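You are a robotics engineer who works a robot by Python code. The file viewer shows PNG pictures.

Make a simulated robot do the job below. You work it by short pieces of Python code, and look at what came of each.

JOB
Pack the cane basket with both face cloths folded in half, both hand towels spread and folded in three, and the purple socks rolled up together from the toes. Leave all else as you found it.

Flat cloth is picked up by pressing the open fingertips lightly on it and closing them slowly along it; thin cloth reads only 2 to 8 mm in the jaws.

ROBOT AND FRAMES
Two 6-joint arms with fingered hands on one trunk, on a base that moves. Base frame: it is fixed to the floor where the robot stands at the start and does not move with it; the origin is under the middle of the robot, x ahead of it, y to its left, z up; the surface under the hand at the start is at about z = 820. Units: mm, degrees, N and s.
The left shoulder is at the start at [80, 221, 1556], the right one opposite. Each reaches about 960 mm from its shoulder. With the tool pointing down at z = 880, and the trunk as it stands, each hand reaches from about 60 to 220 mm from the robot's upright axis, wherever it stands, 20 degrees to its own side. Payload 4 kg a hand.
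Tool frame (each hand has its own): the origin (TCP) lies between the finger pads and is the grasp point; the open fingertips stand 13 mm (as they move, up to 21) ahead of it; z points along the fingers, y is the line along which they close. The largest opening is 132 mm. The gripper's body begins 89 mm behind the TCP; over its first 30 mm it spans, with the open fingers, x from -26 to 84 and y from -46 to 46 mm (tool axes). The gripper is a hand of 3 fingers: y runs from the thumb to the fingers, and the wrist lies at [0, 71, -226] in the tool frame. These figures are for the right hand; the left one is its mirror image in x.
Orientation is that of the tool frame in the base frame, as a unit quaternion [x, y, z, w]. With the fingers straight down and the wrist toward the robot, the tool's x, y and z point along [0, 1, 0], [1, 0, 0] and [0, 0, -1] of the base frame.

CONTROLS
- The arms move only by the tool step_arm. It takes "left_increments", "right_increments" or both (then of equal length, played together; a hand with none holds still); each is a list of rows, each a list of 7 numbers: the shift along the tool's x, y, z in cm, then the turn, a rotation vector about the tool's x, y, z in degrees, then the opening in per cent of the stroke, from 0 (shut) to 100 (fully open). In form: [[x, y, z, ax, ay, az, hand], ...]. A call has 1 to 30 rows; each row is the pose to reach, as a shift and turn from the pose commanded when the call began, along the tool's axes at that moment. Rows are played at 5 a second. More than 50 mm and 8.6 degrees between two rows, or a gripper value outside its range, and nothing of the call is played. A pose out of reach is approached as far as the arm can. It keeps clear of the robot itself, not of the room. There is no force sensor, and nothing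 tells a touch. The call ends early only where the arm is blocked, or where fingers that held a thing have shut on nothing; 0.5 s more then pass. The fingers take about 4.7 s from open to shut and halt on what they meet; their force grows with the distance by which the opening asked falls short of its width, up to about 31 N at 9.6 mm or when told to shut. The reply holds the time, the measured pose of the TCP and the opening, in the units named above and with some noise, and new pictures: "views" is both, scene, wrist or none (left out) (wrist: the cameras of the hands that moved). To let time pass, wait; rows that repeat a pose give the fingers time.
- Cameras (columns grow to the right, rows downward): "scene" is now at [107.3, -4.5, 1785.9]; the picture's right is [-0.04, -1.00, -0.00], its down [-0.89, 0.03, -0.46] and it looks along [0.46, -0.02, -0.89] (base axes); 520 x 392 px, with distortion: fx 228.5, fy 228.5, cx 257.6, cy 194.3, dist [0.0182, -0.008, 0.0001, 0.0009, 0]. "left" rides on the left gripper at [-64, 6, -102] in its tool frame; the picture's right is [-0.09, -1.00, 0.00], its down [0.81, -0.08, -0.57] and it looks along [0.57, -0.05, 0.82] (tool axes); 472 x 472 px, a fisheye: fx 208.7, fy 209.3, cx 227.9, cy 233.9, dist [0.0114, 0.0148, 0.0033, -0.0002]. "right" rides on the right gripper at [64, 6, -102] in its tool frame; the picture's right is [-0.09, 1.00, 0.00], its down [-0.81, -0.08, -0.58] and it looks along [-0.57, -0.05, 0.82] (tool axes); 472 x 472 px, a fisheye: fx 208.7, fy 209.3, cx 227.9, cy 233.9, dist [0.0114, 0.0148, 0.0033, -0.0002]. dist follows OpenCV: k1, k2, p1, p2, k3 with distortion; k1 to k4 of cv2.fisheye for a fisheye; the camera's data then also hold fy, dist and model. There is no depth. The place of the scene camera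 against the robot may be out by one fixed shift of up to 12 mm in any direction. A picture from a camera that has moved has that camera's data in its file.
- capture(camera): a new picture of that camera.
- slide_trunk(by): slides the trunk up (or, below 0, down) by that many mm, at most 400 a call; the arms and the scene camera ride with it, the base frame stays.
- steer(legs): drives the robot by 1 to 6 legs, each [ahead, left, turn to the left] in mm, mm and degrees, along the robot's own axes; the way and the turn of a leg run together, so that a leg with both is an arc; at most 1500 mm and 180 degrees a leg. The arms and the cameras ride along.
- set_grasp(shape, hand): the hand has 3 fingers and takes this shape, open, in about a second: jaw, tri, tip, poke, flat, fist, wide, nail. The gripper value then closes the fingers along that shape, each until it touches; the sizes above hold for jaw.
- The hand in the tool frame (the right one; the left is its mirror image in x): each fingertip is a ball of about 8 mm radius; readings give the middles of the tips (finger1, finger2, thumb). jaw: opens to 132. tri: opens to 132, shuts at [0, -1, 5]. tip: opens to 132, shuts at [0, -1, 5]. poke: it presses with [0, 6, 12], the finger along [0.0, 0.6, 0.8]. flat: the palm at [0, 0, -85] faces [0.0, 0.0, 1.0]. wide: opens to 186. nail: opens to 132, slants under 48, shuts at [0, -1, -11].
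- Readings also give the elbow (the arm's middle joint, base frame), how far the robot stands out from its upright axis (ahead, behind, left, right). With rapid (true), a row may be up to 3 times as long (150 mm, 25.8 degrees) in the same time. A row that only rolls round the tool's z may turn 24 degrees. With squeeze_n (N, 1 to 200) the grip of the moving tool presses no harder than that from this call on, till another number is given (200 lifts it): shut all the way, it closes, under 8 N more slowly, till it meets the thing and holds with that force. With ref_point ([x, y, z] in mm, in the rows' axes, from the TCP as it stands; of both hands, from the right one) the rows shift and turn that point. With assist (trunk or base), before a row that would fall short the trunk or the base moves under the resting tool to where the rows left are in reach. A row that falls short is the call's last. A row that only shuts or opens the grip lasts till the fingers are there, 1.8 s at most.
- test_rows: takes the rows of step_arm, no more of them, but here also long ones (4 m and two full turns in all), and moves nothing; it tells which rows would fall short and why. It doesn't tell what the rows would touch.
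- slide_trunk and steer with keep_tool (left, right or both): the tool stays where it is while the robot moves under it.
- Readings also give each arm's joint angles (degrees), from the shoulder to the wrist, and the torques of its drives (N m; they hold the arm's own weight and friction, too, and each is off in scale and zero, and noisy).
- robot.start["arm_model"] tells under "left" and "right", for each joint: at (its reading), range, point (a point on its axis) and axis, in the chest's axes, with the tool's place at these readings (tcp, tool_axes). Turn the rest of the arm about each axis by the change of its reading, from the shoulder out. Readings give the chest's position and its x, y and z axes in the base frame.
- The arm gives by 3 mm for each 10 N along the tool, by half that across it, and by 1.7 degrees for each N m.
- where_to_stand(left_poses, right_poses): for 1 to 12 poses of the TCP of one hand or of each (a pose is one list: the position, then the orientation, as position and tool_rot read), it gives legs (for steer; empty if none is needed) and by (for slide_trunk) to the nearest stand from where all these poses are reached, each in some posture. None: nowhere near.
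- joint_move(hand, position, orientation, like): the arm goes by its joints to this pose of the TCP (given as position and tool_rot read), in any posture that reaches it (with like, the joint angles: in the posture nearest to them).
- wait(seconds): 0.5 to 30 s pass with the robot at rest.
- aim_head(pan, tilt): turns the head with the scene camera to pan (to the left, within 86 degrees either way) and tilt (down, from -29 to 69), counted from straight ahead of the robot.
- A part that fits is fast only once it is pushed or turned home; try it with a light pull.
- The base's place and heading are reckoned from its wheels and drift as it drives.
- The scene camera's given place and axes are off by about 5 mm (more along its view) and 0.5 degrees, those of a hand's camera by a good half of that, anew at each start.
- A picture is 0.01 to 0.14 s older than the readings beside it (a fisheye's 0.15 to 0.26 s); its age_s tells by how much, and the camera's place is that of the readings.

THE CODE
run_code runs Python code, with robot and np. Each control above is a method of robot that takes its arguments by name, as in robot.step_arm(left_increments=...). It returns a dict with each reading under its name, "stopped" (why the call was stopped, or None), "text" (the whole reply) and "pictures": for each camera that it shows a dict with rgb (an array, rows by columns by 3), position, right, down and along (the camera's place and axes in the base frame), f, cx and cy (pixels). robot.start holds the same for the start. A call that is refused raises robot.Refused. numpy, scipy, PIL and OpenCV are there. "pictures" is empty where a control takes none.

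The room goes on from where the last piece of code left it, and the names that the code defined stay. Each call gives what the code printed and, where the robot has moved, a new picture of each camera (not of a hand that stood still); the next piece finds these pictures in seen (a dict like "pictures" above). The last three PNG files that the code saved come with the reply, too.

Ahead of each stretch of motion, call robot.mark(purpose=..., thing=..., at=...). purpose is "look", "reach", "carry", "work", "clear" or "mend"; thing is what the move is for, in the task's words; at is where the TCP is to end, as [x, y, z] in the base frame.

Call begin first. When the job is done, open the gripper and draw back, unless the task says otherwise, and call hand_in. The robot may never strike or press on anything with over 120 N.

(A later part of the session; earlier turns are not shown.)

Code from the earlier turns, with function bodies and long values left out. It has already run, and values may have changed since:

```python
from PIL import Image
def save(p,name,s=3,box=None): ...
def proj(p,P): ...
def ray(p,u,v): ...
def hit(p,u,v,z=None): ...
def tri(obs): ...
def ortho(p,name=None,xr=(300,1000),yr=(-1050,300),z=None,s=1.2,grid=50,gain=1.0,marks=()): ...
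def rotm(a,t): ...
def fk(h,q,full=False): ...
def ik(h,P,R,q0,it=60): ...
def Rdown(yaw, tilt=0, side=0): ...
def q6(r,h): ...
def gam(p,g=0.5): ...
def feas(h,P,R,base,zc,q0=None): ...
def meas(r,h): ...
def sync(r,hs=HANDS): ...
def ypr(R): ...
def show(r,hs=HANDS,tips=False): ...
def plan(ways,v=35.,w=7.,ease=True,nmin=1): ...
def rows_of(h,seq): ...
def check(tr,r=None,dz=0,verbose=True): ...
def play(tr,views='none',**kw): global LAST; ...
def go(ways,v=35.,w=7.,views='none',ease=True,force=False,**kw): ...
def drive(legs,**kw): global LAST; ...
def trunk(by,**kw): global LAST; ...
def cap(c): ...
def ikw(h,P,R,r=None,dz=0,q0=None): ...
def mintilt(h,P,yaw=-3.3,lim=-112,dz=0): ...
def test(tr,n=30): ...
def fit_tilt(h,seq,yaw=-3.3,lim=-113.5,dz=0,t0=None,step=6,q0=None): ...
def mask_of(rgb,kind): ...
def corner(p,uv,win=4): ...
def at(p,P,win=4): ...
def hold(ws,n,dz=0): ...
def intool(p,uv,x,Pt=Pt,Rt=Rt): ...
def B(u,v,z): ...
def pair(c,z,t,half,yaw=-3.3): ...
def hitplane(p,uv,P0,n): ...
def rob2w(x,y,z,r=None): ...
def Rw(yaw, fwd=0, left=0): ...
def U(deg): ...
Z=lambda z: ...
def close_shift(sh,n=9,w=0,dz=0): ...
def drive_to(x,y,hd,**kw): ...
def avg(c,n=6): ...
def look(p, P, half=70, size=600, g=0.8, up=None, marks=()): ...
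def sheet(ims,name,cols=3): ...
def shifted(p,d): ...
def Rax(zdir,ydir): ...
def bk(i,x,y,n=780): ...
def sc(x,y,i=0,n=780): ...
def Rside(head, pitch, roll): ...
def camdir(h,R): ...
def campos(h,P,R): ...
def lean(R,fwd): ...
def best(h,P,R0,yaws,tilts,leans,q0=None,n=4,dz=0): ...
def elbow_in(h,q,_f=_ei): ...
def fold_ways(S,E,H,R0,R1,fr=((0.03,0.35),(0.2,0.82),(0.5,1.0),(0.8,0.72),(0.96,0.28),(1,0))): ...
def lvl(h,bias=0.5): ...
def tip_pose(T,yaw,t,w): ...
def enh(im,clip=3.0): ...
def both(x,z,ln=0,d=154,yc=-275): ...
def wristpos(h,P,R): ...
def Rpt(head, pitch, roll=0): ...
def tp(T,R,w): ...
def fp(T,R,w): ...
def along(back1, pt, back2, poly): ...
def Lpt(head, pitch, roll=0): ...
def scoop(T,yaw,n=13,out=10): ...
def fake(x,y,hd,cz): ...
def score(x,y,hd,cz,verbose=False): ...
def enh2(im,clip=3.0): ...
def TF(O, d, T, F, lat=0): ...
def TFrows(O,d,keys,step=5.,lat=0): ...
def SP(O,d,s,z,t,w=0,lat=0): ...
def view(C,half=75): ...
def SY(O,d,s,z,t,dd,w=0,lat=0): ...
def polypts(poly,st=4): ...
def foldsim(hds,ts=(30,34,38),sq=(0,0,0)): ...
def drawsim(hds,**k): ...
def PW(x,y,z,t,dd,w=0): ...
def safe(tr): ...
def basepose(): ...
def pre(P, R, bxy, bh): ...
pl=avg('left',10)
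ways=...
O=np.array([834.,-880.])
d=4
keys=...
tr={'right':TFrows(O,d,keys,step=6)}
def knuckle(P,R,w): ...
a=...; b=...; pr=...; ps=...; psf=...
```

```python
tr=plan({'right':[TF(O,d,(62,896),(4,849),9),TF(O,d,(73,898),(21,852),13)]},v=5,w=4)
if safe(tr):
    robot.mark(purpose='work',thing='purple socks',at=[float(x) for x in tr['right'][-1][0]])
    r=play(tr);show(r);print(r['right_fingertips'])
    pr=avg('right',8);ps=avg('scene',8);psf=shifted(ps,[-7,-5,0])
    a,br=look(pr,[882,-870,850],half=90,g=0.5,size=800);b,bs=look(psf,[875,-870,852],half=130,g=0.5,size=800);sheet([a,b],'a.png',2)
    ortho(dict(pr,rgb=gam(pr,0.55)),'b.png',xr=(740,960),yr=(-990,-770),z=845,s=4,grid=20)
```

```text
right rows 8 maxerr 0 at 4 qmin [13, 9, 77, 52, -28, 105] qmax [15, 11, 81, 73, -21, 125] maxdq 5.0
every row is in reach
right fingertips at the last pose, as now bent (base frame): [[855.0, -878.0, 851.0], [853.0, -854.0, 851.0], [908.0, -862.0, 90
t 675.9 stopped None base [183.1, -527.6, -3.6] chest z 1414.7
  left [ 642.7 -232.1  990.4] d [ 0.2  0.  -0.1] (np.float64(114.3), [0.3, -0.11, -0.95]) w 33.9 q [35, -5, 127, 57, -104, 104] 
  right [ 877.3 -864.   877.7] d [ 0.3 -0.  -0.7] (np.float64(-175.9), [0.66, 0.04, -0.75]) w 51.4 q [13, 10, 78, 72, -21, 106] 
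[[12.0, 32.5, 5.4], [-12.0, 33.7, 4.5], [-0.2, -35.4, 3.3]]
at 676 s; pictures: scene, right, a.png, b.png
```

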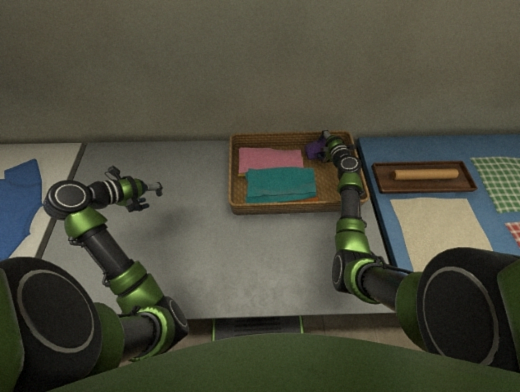

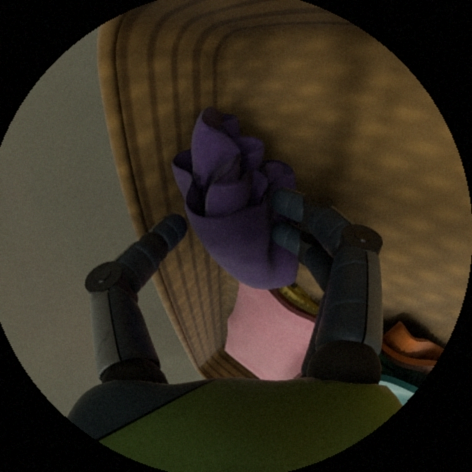

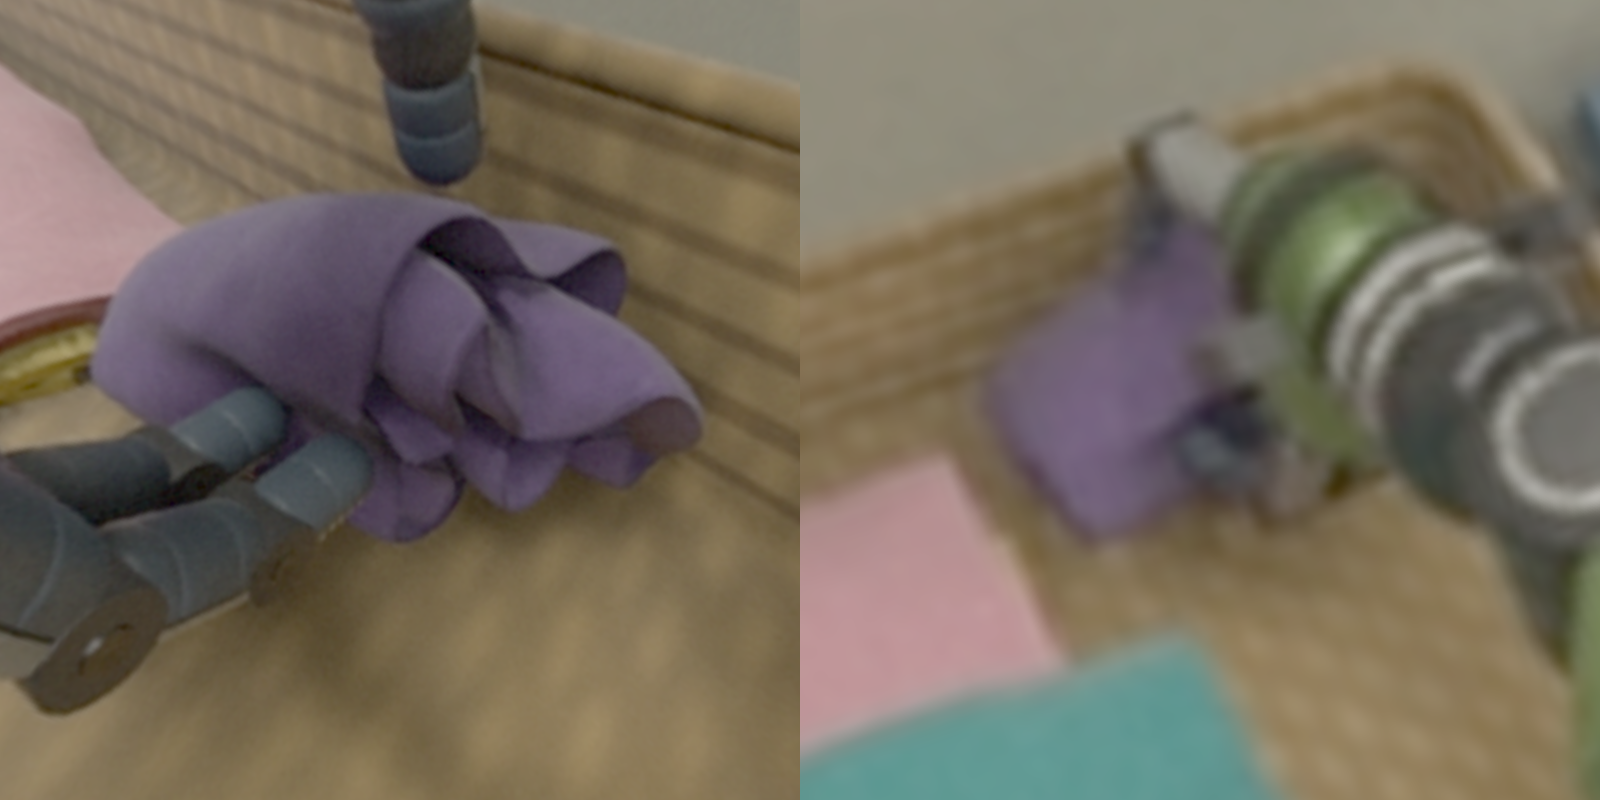

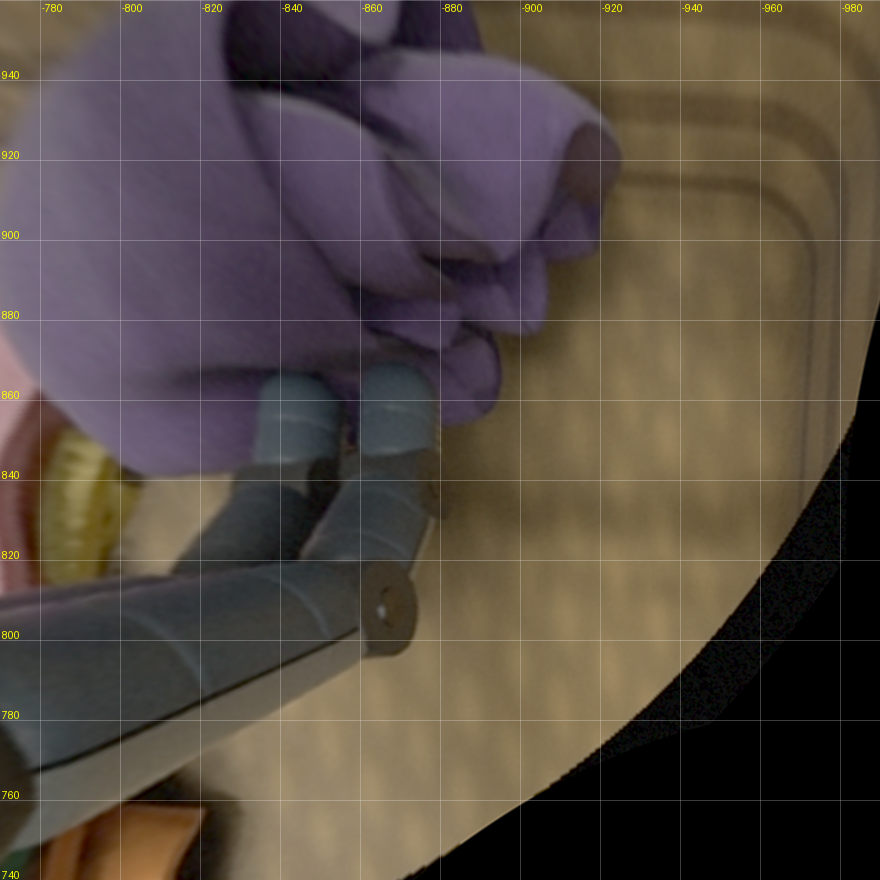

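```python
tr=plan({'right':[TF(O,d,(46,906),(-8,861),8)]},v=8,w=4)
if safe(tr):
    robot.mark(purpose='clear',thing='purple socks',at=[float(x) for x in tr['right'][-1][0]])
    r=play(tr);show(r)
    pr=avg('right',10);ps=avg('scene',10);psf=shifted(ps,[-7,-5,0])
    a,br=look(pr,[882,-870,850],half=85,g=0.48,size=800);b,bs=look(psf,[875,-860,852],half=110,g=0.5,size=800);sheet([a,b],'a.png',2)
    print(pr['position'])
```

```text
right rows 6 maxerr 0 at 2 qmin [13, 7, 77, 63, -25, 106] qmax [15, 10, 84, 72, -22, 115] maxdq 2.0
every row is in reach
right fingertips at the last pose, as now bent (base frame): [[829.0, -885.0, 862.0], [826.0, -861.0, 861.0], [879.0, -869.0, 90
t 678.0 stopped None base [183.1, -527.6, -3.6] chest z 1414.7
  left [ 642.7 -232.   990.4] d [ 0.2  0.1 -0.1] (np.float64(114.3), [0.3, -0.11, -0.95]) w 33.9 q [35, -5, 127, 57, -104, 104] 
  right [ 849.2 -870.6  886.6] d [-0.3  0.3 -0.4] (np.float64(-176.2), [0.64, 0.05, -0.77]) w 51.7 q [15, 6, 85, 63, -25, 116] 
[ 784.6 -939.5  961.2]
at 678 s; pictures: scene, right, a.png
```

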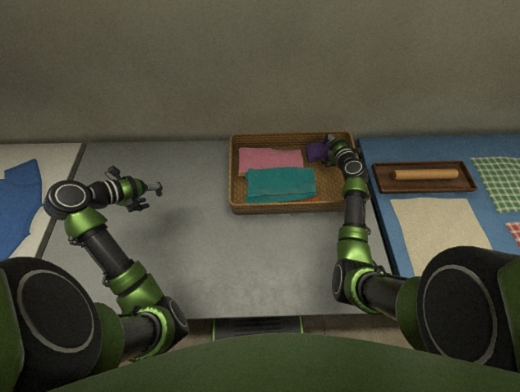

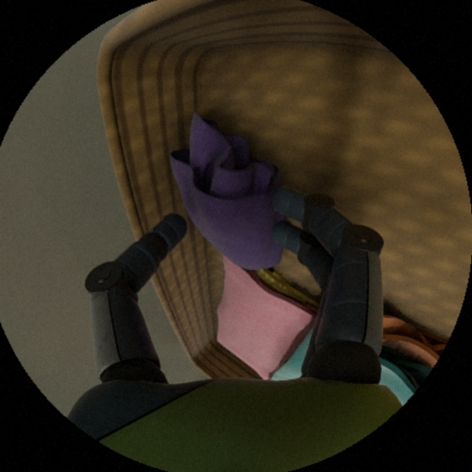

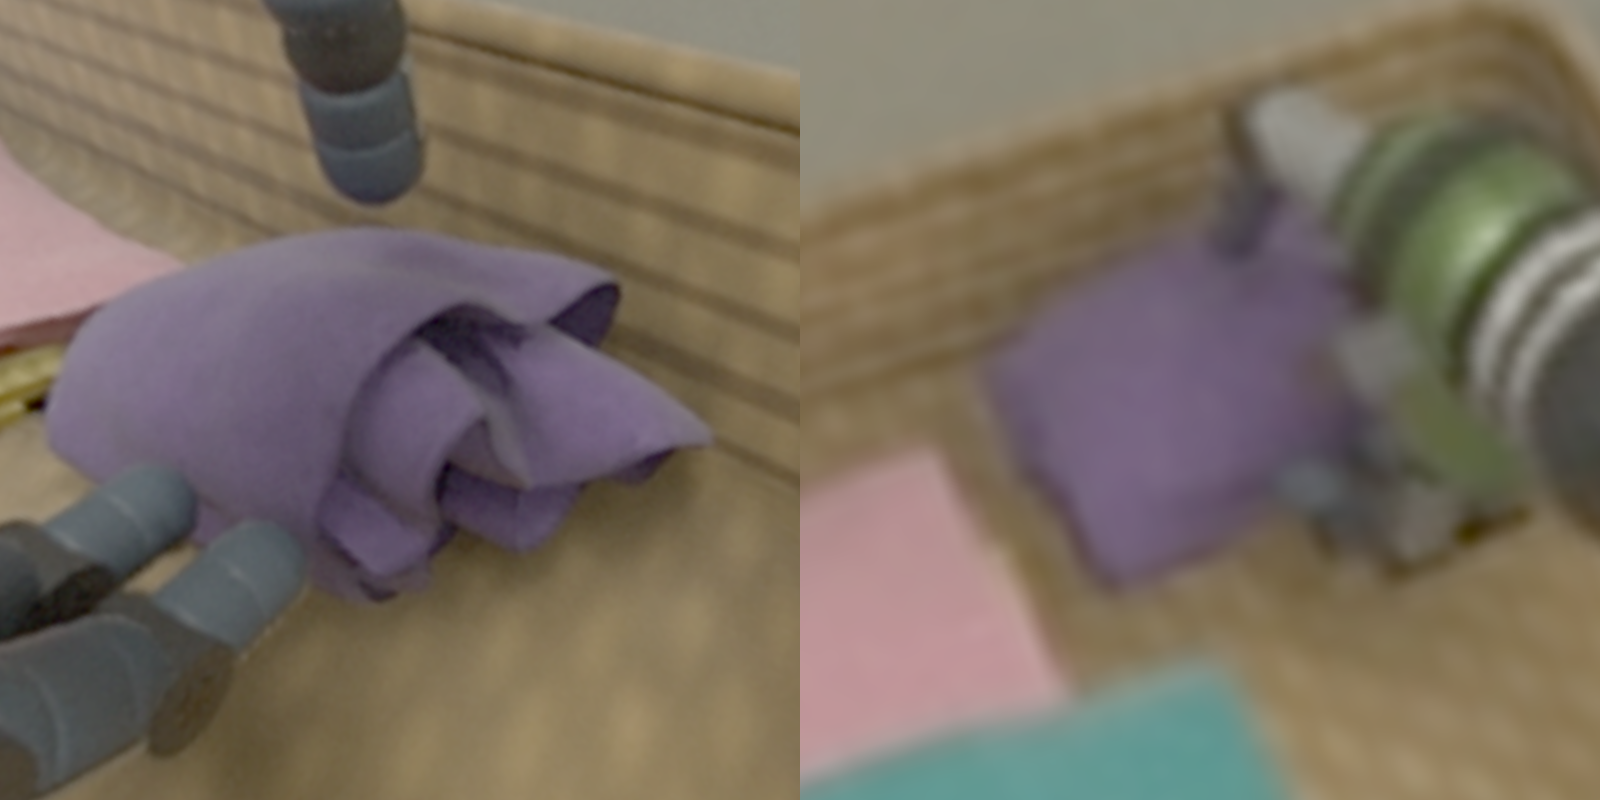

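```python
for nm,uv in dict(rear_left=(47,430),rear_mid=(200,540),rear_right=(365,598),top_edge=(455,305),tip_outer=(618,290),tip_inner=(710,438),top=(370,230)).items():
    p,u,v=br(*uv);d_=ray(p,u,v)
    print(nm,[np.round(hit(p,u,v,z=z)[:2]).tolist() for z in (830,845,860,875,890)],'at wall',np.round(p['position']+d_*(924-p['position'][0])/d_[0]))
ortho(dict(psf,rgb=gam(psf,0.55)),'b.png',xr=(760,980),yr=(-990,-740),z=845,s=4,grid=20)
```

```text
rear_left [[841.0, -795.0], [835.0, -811.0], [828.0, -828.0], [822.0, -844.0], [815.0, -861.0]] at wall [ 924. -584.  639.]
rear_mid [[840.0, -849.0], [834.0, -859.0], [827.0, -869.0], [821.0, -880.0], [815.0, -890.0]] at wall [ 924. -711.  631.]
rear_right [[849.0, -885.0], [842.0, -891.0], [834.0, -898.0], [827.0, -904.0], [820.0, -910.0]] at wall [ 924. -822.  677.]
top_edge [[942.0, -847.0], [924.0, -858.0], [906.0, -868.0], [888.0, -879.0], [870.0, -889.0]] at wall [ 924. -858.  845.]
tip_outer [[976.0, -883.0], [954.0, -889.0], [932.0, -896.0], [910.0, -902.0], [888.0, -909.0]] at wall [ 924. -898.  866.]
tip_inner [[931.0, -926.0], [915.0, -927.0], [898.0, -929.0], [881.0, -930.0], [864.0, -932.0]] at wall [ 924. -926.  837.]
top [[961.0, -802.0], [940.0, -818.0], [920.0, -833.0], [900.0, -849.0], [880.0, -865.0]] at wall [ 924. -831.  857.]
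at 678 s; pictures: b.png
```

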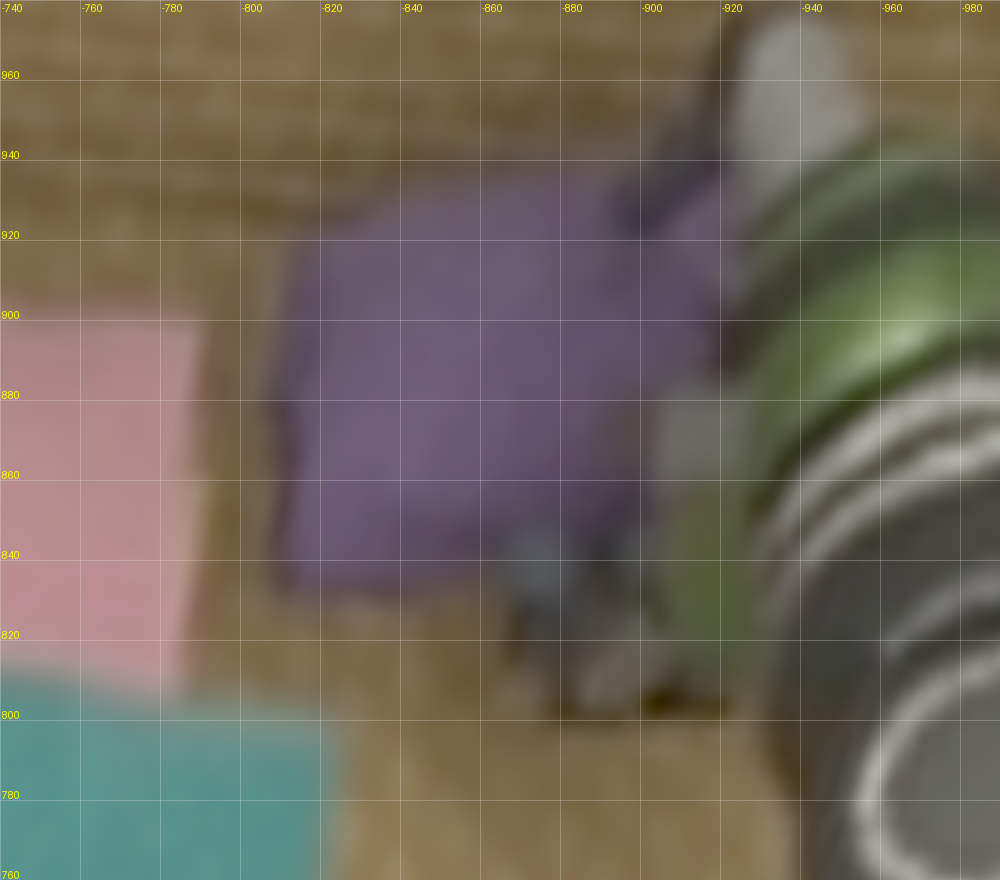

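```python
tr=plan({'right':[PW(815,-880,935,34,4,62),PW(720,-900,1030,22,4,92),PW(620,-915,1050,15,4,120)]},v=[18,30,30],w=6)
if safe(tr):
    robot.mark(purpose='clear',thing='purple socks',at=[620,-915,1050])
    r=play(tr);show(r)
    pr=avg('right',12);ps=avg('scene',12);pl=avg('left',10);psf=shifted(ps,[-7,-5,0])
    a,br=look(pr,[800,-760,850],half=260,g=0.55,size=1000);Image.fromarray(a).save('a.png')
    ortho(dict(psf,rgb=gam(psf,0.7)),'b.png',xr=(560,1020),yr=(-1020,-420),z=845,s=2.2,grid=50)
    a,br=look(pr,[880,-865,850],half=85,g=0.48,size=800);b,bs=look(psf,[880,-865,852],half=100,g=0.5,size=800);sheet([a,b],'c.png',2)
```

```text
right rows 16 maxerr 0 at 14 qmin [15, -1, 85, 28, -87, 119] qmax [32, 7, 135, 59, -26, 154] maxdq 7.0
every row is in reach
right fingertips at the last pose, as now bent (base frame): [[589.0, -929.0, 1036.0], [588.0, -905.0, 1036.0], [655.0, -913.0, 
t 681.9 stopped None base [183.1, -527.6, -3.6] chest z 1414.7
  left [ 642.7 -232.1  990.4] d [ 0.2  0.  -0.1] (np.float64(114.3), [0.3, -0.11, -0.95]) w 33.9 q [35, -5, 127, 57, -104, 104] 
  right [ 619.8 -915.  1050. ] d [-0.2  0.  -0. ] (np.float64(-176.0), [0.26, 0.02, -0.96]) w 121.0 q [32, -2, 136, 32, -87, 153]
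at 682 s; pictures: scene, right, a.png, b.png, c.png
```

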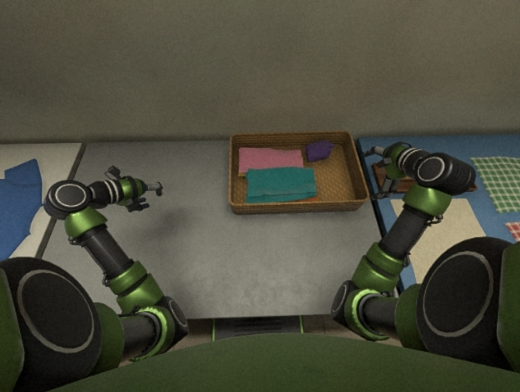

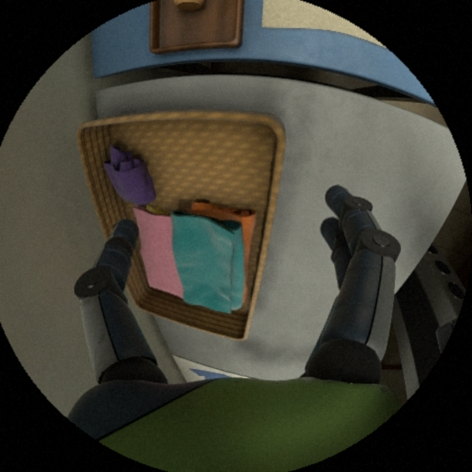

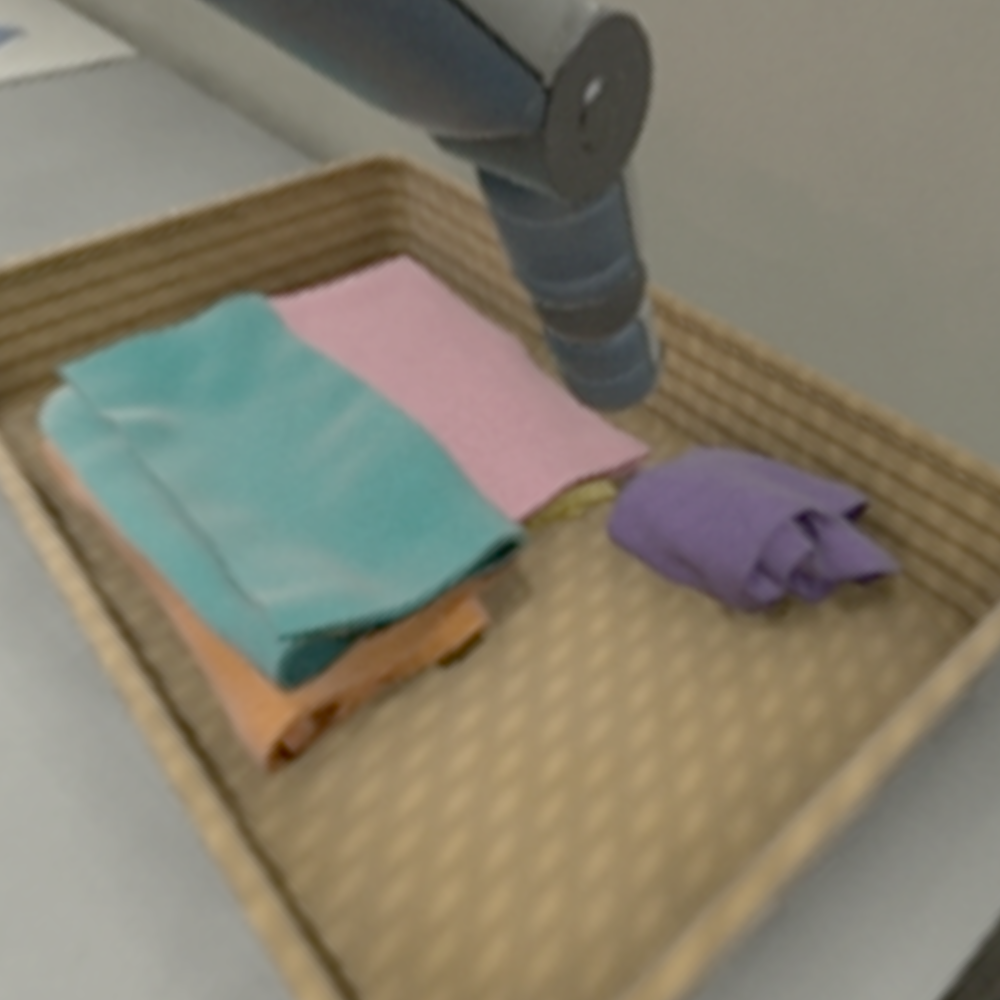

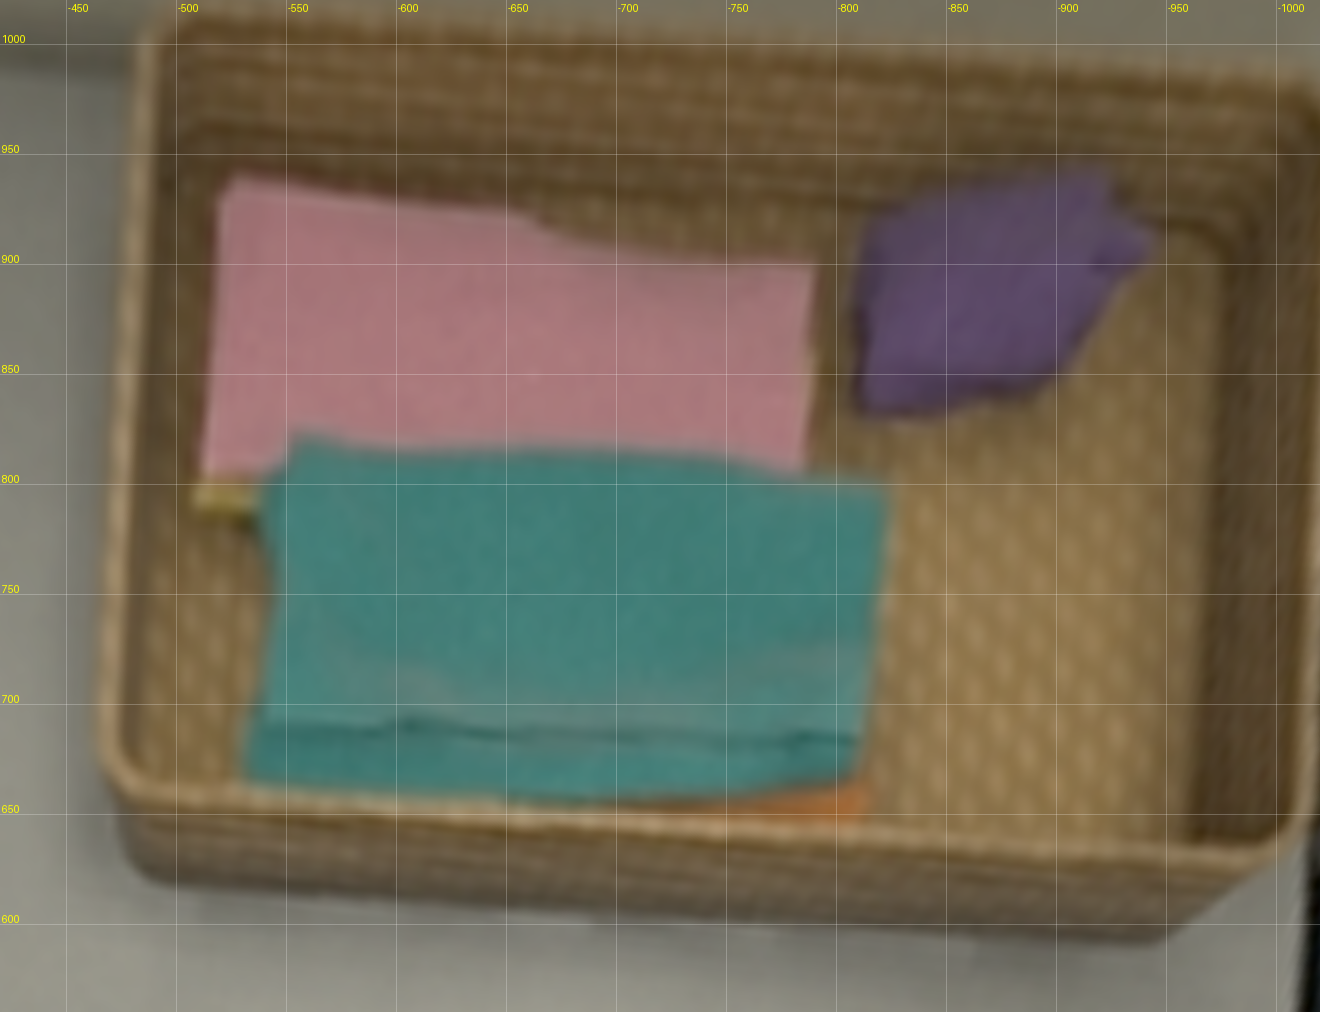

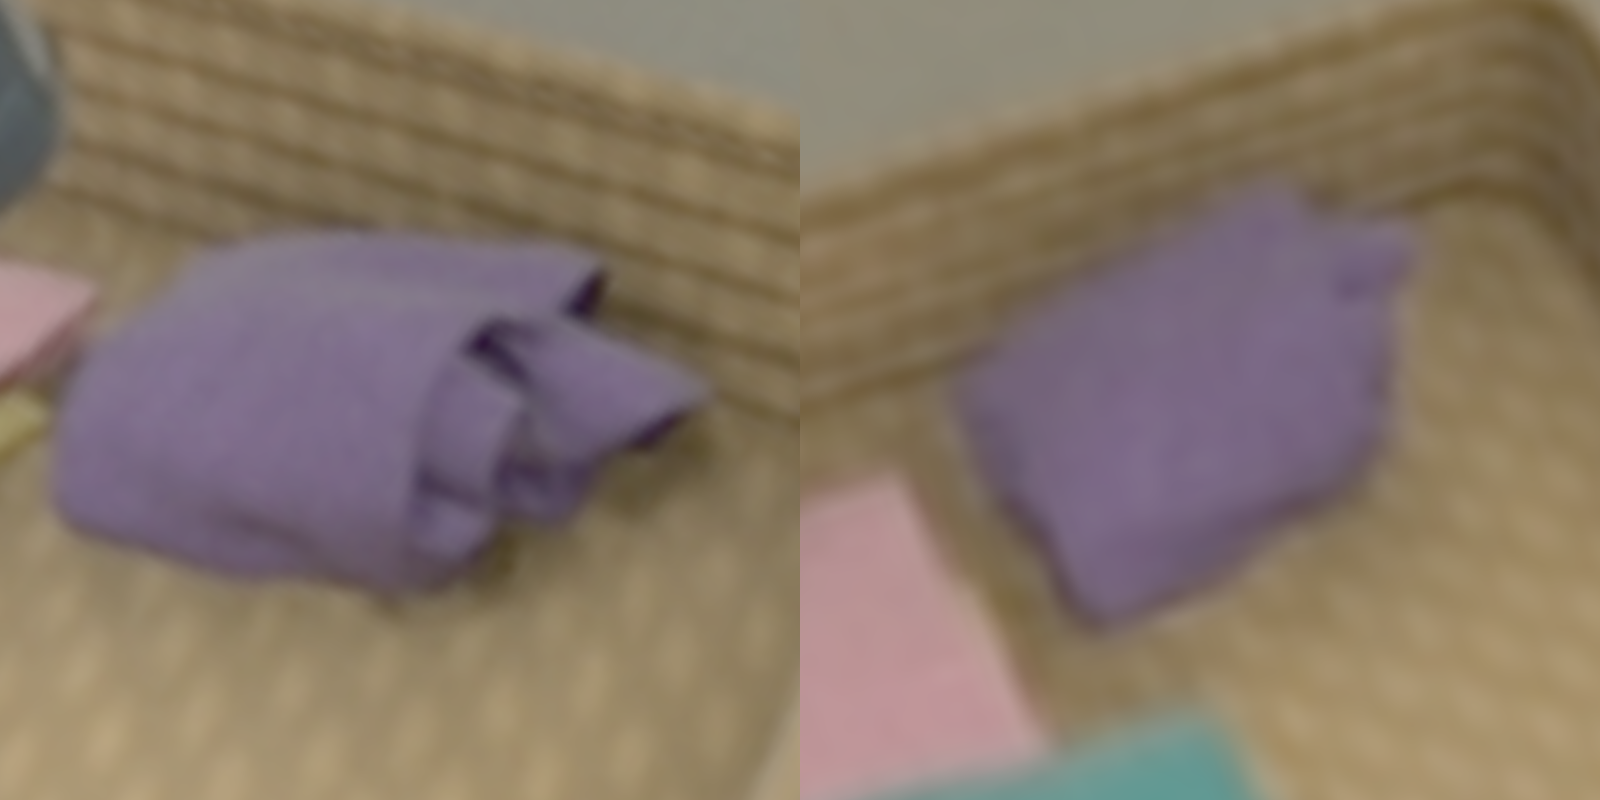

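```python
p0=robot.start['pictures']['scene'];ps=avg('scene',10)
ortho(dict(p0,rgb=gam(p0,0.7)),'a.png',xr=(250,1080),yr=(-1700,700),z=821,s=0.62,grid=100);a=np.array(Image.open('a.png'))
ortho(dict(ps,rgb=gam(ps,0.7)),'a.png',xr=(250,1080),yr=(-1700,700),z=821,s=0.62,grid=100);b=np.array(Image.open('a.png'))
Image.fromarray(np.vstack([a,b])).save('a.png')
```

```text
at 682 s; pictures: a.png
```

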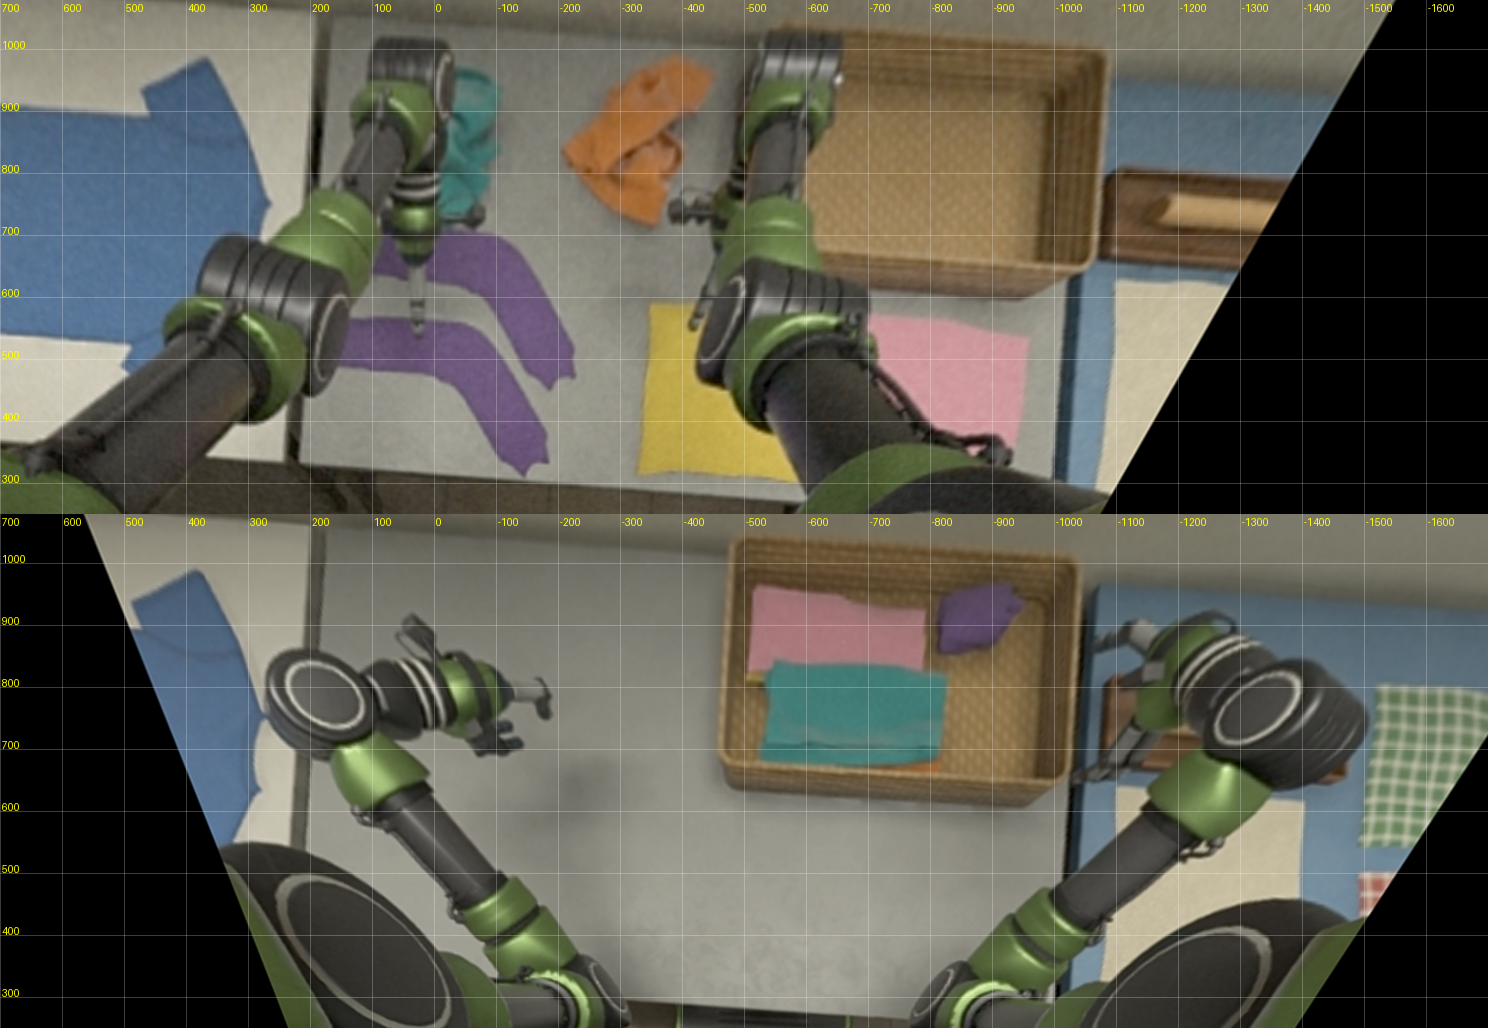

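Request:
hand_in()

```text
Handed in.
```

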